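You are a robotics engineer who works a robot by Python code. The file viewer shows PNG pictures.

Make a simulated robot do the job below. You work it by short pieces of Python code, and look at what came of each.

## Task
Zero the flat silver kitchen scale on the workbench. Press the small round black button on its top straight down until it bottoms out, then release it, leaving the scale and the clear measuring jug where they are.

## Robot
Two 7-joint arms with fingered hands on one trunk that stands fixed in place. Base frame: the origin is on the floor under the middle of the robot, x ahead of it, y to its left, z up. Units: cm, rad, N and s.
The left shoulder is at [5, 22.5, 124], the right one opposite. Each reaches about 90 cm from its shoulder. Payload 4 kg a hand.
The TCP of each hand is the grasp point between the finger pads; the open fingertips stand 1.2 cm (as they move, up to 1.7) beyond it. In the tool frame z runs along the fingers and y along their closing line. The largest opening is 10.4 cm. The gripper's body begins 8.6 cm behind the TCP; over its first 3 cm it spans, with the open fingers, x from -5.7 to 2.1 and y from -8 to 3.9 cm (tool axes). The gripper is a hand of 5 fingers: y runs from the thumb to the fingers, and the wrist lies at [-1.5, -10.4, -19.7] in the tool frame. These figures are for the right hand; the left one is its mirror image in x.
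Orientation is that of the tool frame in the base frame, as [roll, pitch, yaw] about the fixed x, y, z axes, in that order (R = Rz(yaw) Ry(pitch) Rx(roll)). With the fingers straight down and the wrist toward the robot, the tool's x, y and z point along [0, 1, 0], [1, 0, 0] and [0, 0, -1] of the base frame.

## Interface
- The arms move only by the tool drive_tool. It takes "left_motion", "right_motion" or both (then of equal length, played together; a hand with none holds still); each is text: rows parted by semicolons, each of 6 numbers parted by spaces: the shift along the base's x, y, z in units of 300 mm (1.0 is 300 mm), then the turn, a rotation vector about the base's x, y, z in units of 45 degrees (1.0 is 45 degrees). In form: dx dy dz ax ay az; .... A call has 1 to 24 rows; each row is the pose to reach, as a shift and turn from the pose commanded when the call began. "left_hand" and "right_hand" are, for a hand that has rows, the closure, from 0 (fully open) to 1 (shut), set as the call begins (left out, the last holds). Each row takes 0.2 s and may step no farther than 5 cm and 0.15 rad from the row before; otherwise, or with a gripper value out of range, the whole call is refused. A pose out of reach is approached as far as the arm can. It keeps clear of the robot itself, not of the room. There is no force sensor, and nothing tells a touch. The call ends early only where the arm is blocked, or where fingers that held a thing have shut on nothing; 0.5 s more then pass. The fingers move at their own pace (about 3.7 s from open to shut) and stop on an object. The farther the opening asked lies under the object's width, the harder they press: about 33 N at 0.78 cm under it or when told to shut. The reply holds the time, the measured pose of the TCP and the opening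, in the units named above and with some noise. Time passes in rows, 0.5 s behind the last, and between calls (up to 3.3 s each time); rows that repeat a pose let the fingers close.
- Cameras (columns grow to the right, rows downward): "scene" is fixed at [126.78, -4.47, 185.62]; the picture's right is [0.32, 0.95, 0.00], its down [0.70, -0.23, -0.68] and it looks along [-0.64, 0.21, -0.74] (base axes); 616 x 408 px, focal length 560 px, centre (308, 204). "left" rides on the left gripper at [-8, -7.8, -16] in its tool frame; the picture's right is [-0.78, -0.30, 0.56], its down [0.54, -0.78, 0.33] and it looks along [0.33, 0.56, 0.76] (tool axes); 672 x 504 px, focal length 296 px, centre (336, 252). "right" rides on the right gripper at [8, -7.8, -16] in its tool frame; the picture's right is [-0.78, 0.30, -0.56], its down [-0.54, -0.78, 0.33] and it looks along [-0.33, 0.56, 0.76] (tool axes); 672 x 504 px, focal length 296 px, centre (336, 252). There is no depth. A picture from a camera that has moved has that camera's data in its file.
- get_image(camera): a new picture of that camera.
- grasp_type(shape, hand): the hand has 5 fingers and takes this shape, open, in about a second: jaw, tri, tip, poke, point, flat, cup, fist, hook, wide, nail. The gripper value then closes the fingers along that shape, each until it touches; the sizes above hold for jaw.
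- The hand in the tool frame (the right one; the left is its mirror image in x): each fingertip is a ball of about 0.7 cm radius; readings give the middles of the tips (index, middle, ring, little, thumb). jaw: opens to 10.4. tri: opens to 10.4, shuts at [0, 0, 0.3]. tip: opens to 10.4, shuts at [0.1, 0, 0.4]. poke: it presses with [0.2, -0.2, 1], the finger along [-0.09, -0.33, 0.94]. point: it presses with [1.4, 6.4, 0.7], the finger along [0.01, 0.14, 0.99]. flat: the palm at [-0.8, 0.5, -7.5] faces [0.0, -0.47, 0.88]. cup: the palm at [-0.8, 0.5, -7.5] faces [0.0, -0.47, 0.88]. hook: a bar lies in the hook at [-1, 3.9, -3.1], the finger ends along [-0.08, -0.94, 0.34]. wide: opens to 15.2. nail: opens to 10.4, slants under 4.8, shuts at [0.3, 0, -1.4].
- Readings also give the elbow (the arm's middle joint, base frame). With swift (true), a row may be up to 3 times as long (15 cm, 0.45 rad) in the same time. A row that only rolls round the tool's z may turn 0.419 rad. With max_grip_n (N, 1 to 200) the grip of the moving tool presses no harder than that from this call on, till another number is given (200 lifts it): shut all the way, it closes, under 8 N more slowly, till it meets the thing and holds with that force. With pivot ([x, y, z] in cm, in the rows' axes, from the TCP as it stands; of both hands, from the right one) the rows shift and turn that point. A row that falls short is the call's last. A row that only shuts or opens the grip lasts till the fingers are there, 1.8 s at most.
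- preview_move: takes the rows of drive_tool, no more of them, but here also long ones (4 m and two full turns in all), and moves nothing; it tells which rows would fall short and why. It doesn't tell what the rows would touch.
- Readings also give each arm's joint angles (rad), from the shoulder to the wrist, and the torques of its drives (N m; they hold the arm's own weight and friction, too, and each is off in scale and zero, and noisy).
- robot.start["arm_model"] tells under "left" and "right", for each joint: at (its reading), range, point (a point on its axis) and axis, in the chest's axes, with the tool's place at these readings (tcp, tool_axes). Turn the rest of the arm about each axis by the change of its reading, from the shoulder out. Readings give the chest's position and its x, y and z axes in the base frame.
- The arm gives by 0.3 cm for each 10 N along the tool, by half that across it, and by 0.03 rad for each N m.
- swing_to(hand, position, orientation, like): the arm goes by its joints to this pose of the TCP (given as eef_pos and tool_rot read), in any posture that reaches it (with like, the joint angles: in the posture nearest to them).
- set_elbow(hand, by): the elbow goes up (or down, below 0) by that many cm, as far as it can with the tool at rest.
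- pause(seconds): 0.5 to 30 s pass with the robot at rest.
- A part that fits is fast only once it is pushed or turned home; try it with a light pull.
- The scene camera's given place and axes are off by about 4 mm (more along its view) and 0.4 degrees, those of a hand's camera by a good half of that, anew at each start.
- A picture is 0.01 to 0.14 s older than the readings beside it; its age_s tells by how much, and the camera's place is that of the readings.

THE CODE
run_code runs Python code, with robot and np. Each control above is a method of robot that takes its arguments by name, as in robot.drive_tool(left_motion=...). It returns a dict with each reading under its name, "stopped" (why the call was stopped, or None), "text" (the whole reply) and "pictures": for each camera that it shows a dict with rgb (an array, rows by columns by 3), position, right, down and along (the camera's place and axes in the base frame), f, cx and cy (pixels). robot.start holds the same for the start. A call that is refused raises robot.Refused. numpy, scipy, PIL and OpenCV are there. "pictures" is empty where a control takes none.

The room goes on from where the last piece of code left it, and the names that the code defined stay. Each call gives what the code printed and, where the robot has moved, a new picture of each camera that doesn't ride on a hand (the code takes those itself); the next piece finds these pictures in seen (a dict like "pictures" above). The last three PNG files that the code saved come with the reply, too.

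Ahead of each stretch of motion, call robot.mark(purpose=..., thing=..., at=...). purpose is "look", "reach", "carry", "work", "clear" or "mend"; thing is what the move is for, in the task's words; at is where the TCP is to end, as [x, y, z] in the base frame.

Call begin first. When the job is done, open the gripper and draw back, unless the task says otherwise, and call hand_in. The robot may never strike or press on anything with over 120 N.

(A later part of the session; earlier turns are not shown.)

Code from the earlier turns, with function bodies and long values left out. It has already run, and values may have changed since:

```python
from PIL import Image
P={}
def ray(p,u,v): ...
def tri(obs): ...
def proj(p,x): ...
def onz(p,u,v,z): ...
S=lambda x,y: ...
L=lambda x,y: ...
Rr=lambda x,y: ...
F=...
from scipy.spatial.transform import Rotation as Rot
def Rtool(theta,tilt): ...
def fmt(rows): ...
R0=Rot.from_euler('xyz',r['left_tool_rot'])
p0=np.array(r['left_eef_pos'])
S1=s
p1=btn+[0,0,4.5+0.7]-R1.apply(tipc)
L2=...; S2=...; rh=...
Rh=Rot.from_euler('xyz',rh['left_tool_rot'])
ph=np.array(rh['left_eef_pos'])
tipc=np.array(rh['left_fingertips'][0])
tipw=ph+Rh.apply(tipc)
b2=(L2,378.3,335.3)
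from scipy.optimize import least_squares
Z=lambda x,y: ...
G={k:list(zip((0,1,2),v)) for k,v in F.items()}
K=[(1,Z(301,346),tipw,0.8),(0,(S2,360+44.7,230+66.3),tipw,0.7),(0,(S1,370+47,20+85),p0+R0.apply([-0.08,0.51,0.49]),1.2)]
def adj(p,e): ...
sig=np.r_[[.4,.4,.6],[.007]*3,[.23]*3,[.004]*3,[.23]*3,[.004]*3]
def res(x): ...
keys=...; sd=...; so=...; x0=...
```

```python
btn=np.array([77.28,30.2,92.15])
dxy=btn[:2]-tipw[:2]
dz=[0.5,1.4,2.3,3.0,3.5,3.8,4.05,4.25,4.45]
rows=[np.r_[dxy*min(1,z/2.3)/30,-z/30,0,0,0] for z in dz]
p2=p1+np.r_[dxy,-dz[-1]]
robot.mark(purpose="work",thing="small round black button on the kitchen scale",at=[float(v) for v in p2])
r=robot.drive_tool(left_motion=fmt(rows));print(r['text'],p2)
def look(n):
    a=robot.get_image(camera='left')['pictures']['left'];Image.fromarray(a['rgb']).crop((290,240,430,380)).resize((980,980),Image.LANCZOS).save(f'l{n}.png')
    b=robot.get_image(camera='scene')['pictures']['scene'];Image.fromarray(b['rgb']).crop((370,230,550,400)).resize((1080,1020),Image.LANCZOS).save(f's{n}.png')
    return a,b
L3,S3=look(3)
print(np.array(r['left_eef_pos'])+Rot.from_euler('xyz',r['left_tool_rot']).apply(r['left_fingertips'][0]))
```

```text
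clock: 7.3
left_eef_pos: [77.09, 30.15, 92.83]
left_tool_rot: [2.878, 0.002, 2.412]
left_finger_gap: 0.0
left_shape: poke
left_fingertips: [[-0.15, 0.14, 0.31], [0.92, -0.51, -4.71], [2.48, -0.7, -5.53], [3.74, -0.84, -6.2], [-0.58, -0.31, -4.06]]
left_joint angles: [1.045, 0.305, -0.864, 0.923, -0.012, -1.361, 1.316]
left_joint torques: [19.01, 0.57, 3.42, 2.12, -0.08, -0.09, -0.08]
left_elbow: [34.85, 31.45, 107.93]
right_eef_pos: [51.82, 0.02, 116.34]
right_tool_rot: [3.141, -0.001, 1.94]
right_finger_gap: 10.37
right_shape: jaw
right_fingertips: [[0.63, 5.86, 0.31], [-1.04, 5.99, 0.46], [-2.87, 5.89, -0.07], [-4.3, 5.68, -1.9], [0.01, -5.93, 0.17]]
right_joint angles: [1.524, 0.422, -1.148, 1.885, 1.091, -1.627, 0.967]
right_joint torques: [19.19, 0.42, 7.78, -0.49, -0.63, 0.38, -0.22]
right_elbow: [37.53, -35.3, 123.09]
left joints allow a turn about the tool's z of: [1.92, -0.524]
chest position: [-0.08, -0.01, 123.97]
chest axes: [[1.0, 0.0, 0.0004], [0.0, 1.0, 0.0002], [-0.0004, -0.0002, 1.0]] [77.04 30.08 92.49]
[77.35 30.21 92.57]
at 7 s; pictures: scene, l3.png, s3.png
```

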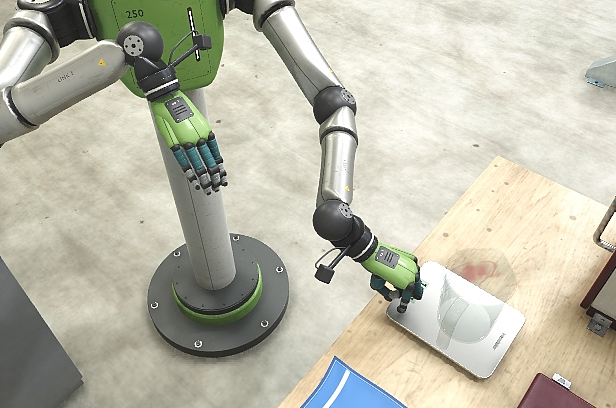

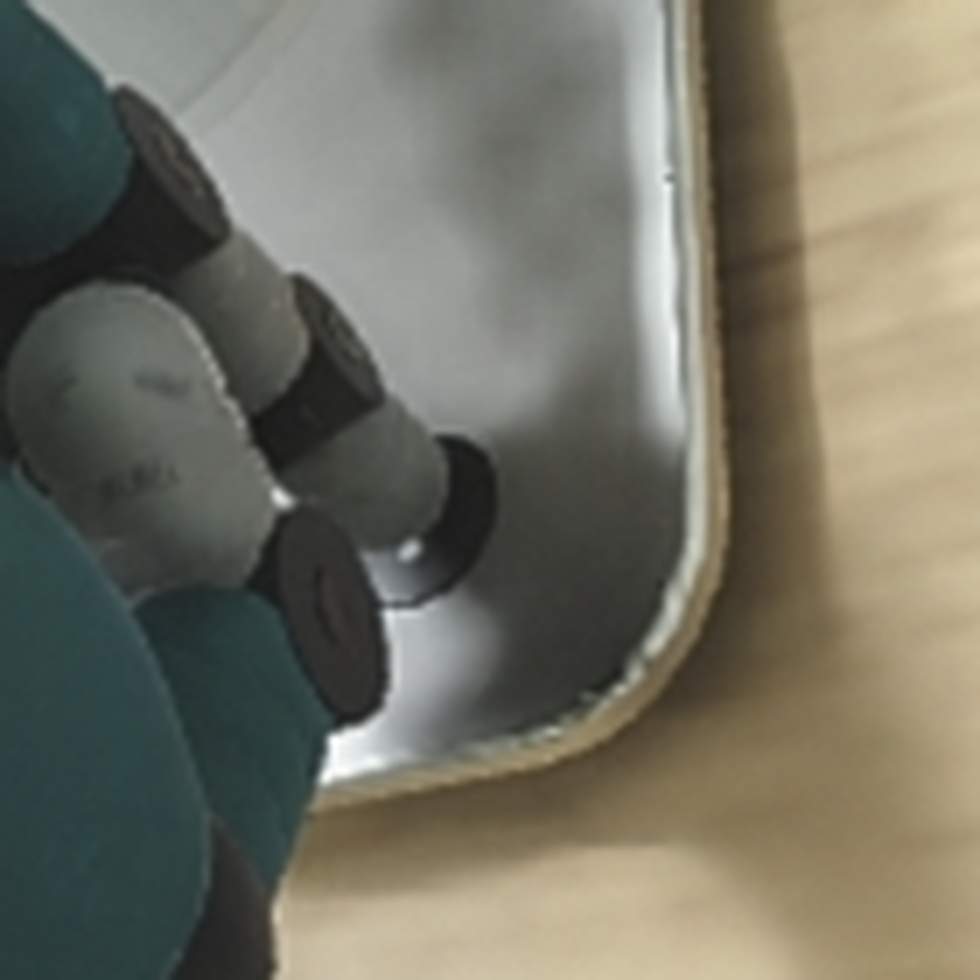

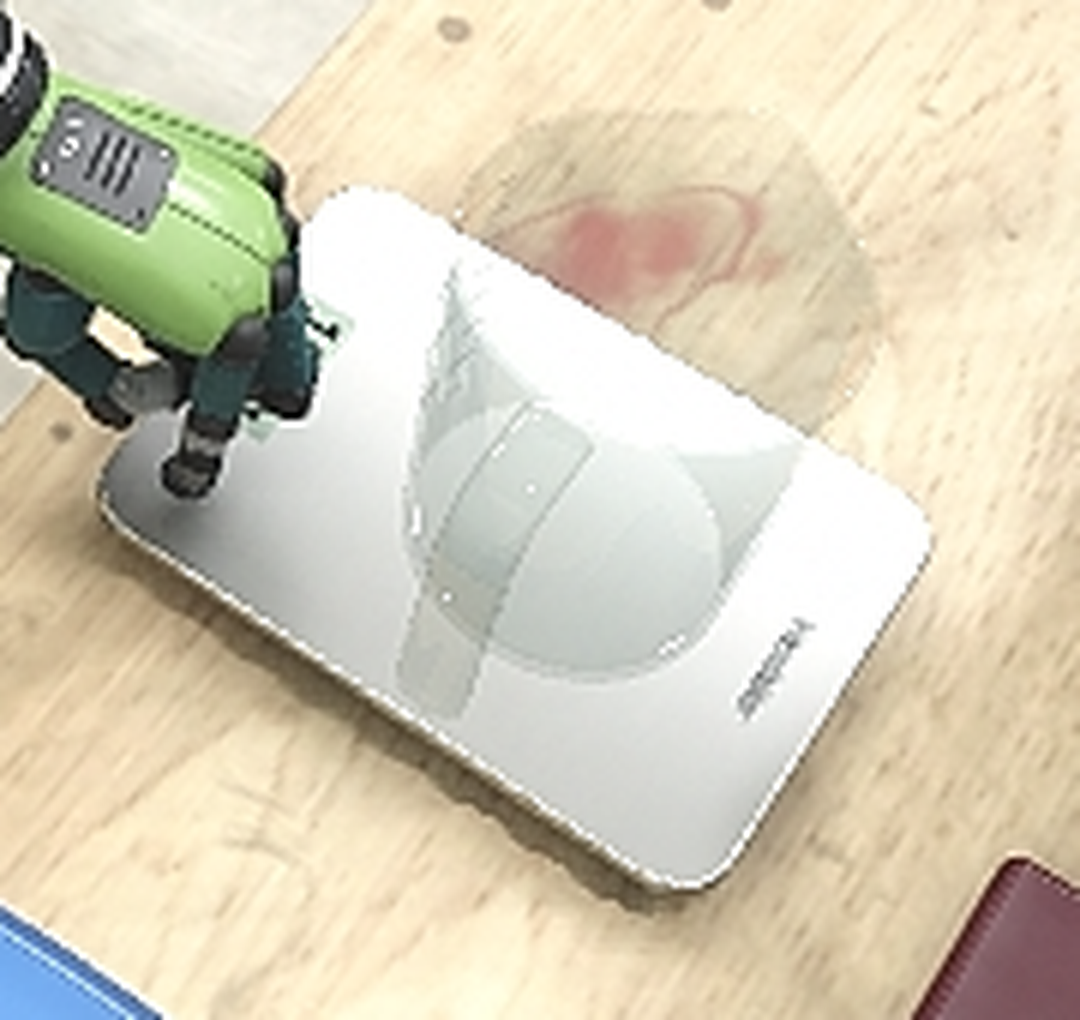

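```python
p3=p2+[0,0,-0.3]
robot.mark(purpose="work",thing="small round black button on the kitchen scale",at=[float(v) for v in p3])
r=robot.drive_tool(left_motion=fmt([[0,0,-z/30,0,0,0] for z in (0.15,0.3)]))
for k in ('stopped','left_eef_pos','left_tool_rot','left_fingertips','left_joint torques'):print(k,r[k])
L4,S4=look(4)
print(np.array(r['left_eef_pos'])+Rot.from_euler('xyz',r['left_tool_rot']).apply(r['left_fingertips'][0]))
```

```text
stopped None
left_eef_pos [77.12, 30.18, 92.84]
left_tool_rot [2.874, 0.003, 2.414]
left_fingertips [[-0.19, 0.09, 0.26], [0.92, -0.51, -4.71], [2.48, -0.7, -5.53], [3.74, -0.84, -6.2], [-0.58, -0.31, -4.06]]
left_joint torques [15.16, -0.3, 2.86, 1.97, 0.59, 0.09, -0.04]
[77.37 30.17 92.61]
at 8 s; pictures: scene, l4.png, s4.png
```

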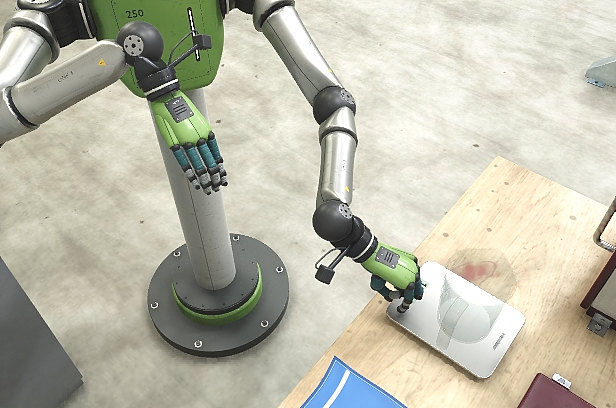

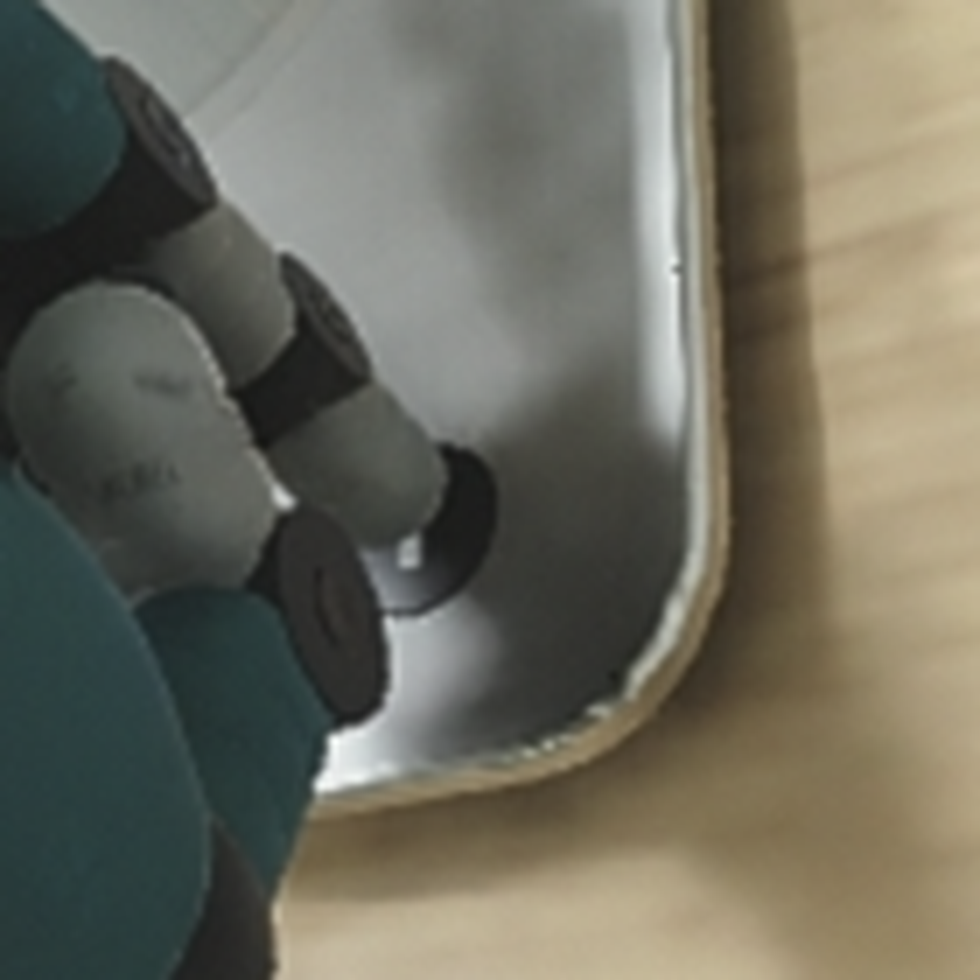

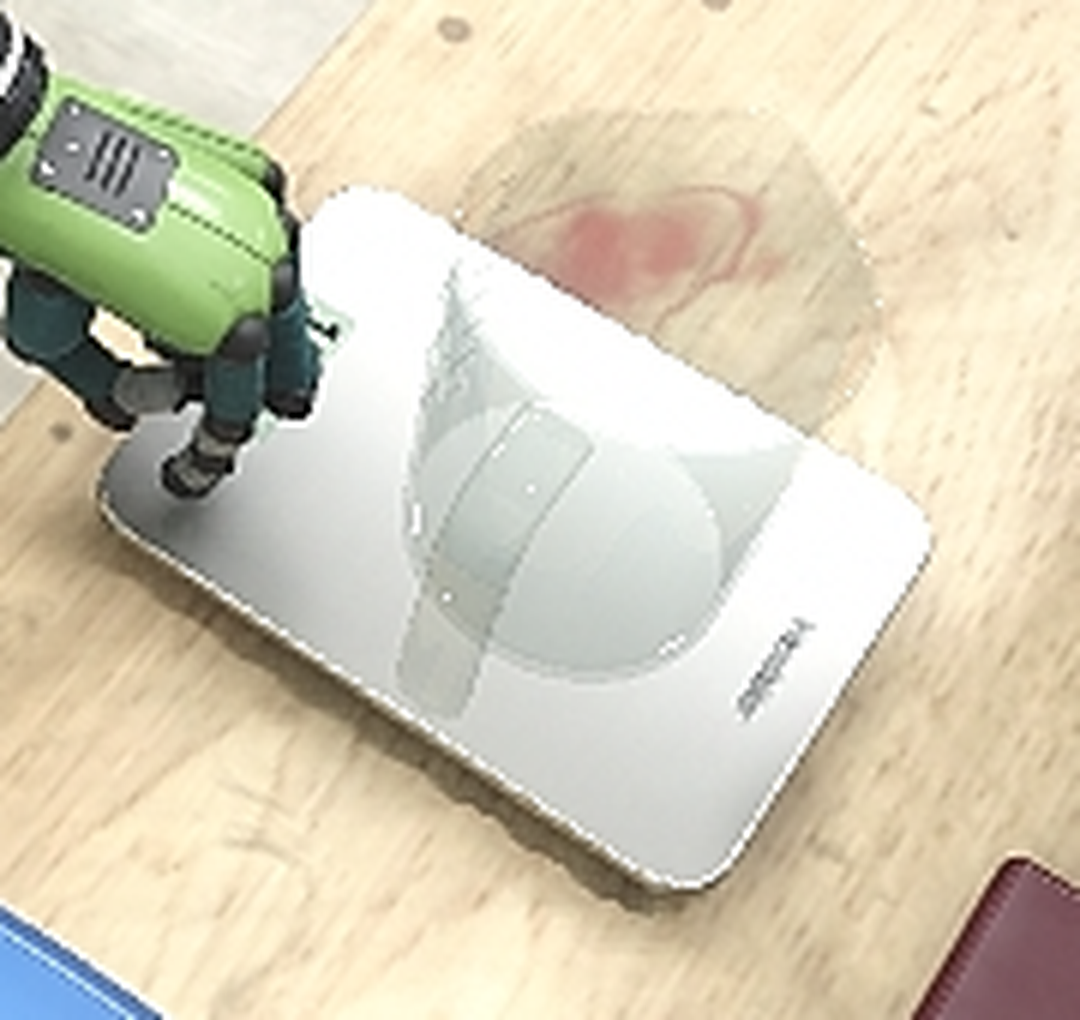

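```python
D=np.array([[0,0,0.5],[0,0,1.5],[-0.1,-0.1,3.2],[-0.9,-0.6,5.6],[-2.6,-1.5,8.2],[-5.2,-2.4,10.7],[-8.1,-3.2,12.8],[-10.6,-3.7,14.1],[-12.3,-3.9,14.8],[-13,-4,15]])
robot.mark(purpose="clear",thing="small round black button on the kitchen scale",at=[float(v) for v in p3+D[-1]])
r=robot.drive_tool(left_motion=fmt([np.r_[d/30,0,0,0] for d in D]),left_hand=0)
for k in ('stopped','left_eef_pos','left_tool_rot','left_fingertips','left_joint torques'):print(k,r[k])
L5,S5=look(5);Image.fromarray(L5['rgb']).save('l5.png')
```

```text
stopped None
left_eef_pos [64.09, 26.18, 107.04]
left_tool_rot [2.88, -0.002, 2.411]
left_fingertips [[-0.17, 0.04, 0.24], [0.92, -0.51, -4.71], [2.48, -0.7, -5.53], [3.74, -0.84, -6.2], [-0.58, -0.31, -4.06]]
left_joint torques [20.21, 1.22, 5.93, 2.69, -0.77, 0.2, -0.04]
at 11 s; pictures: scene, s5.png, l5.png
```

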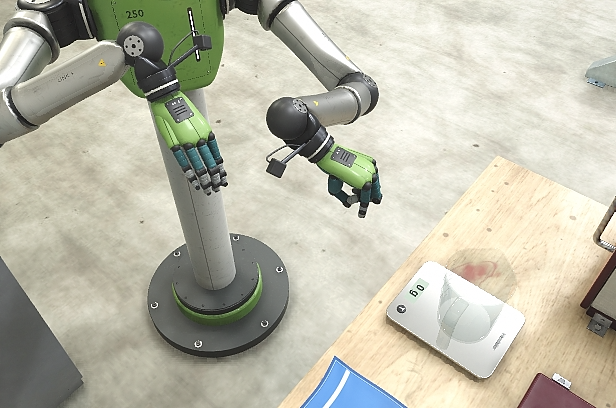

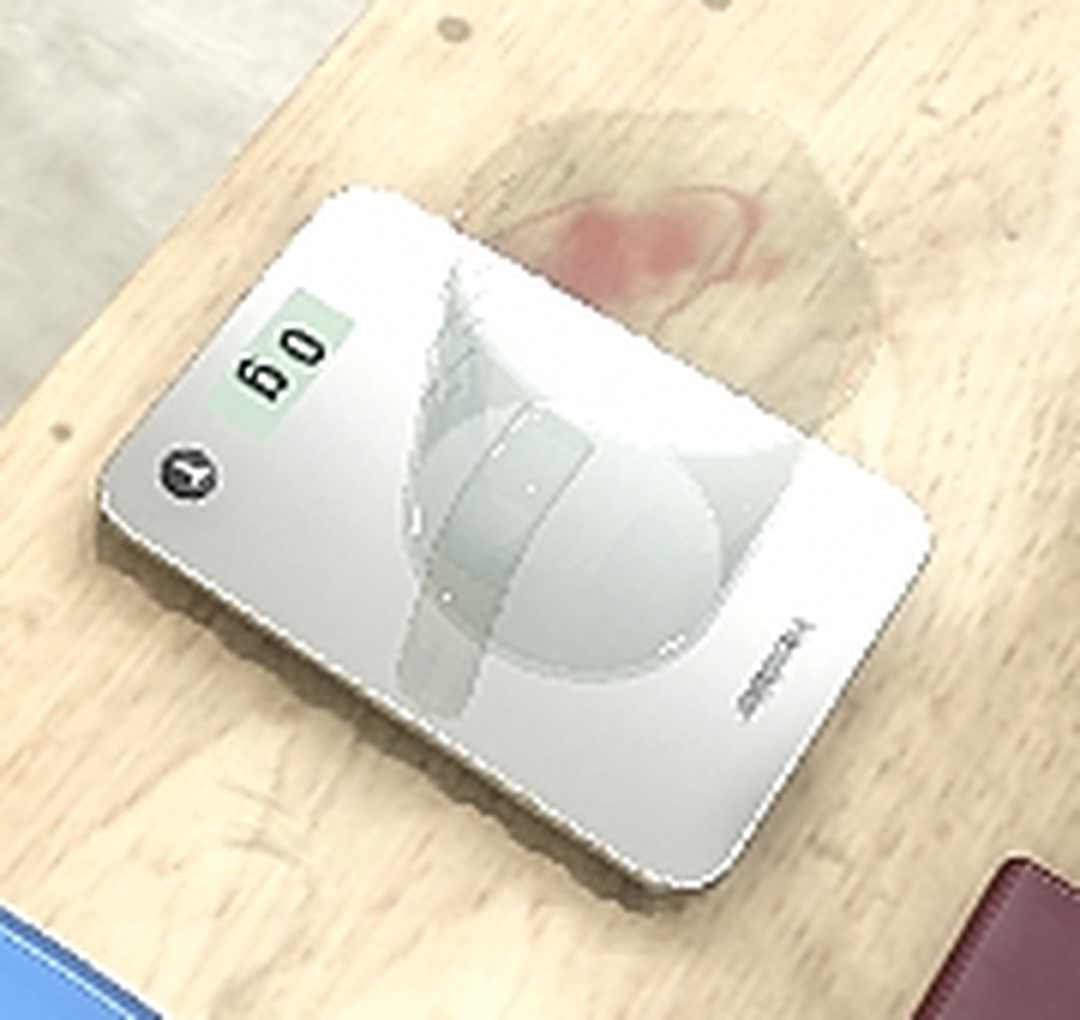

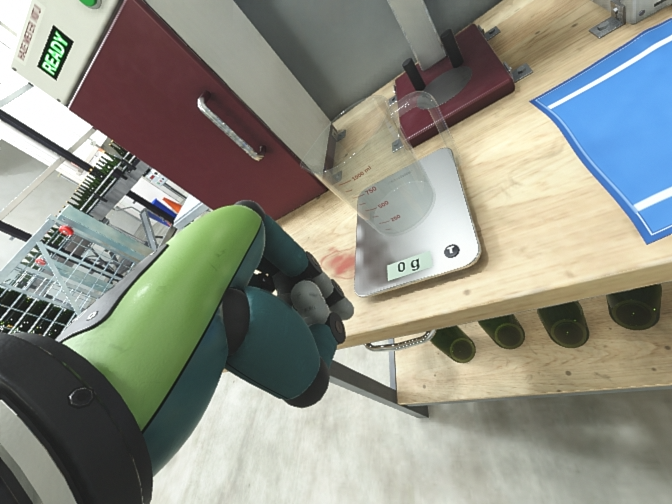

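```python
robot.mark(purpose="clear",thing="small round black button on the kitchen scale",at=r['left_eef_pos'])
r=robot.grasp_type(shape="jaw",hand="left");print(r['stopped'],r['left_finger_gap'])
Image.fromarray(robot.get_image(camera='left')['pictures']['left']['rgb']).save('l6.png')
```

```text
None 9.55
at 12 s; pictures: scene, l6.png
```

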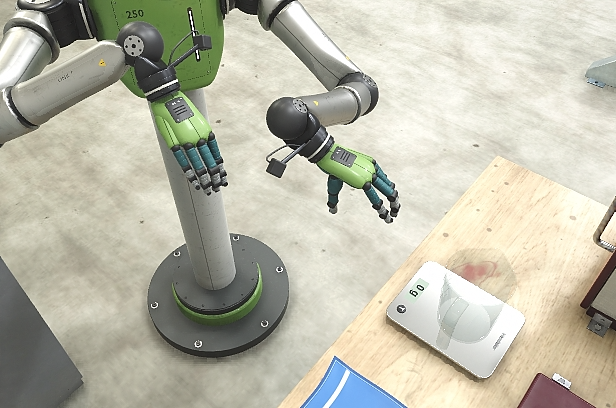

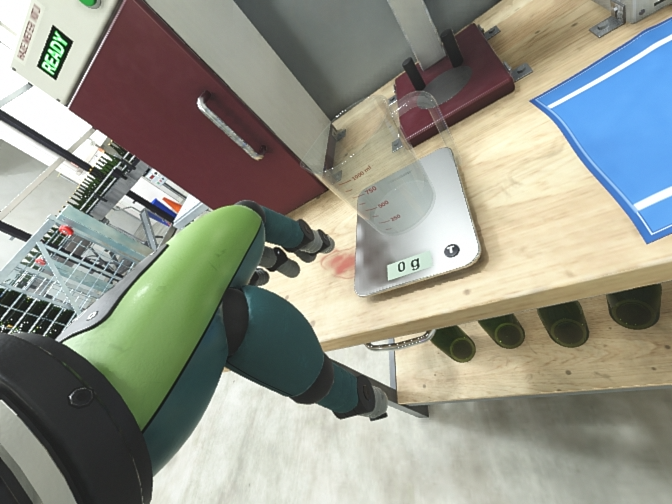

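Request:
hand_in()

```text
Handed in.
```

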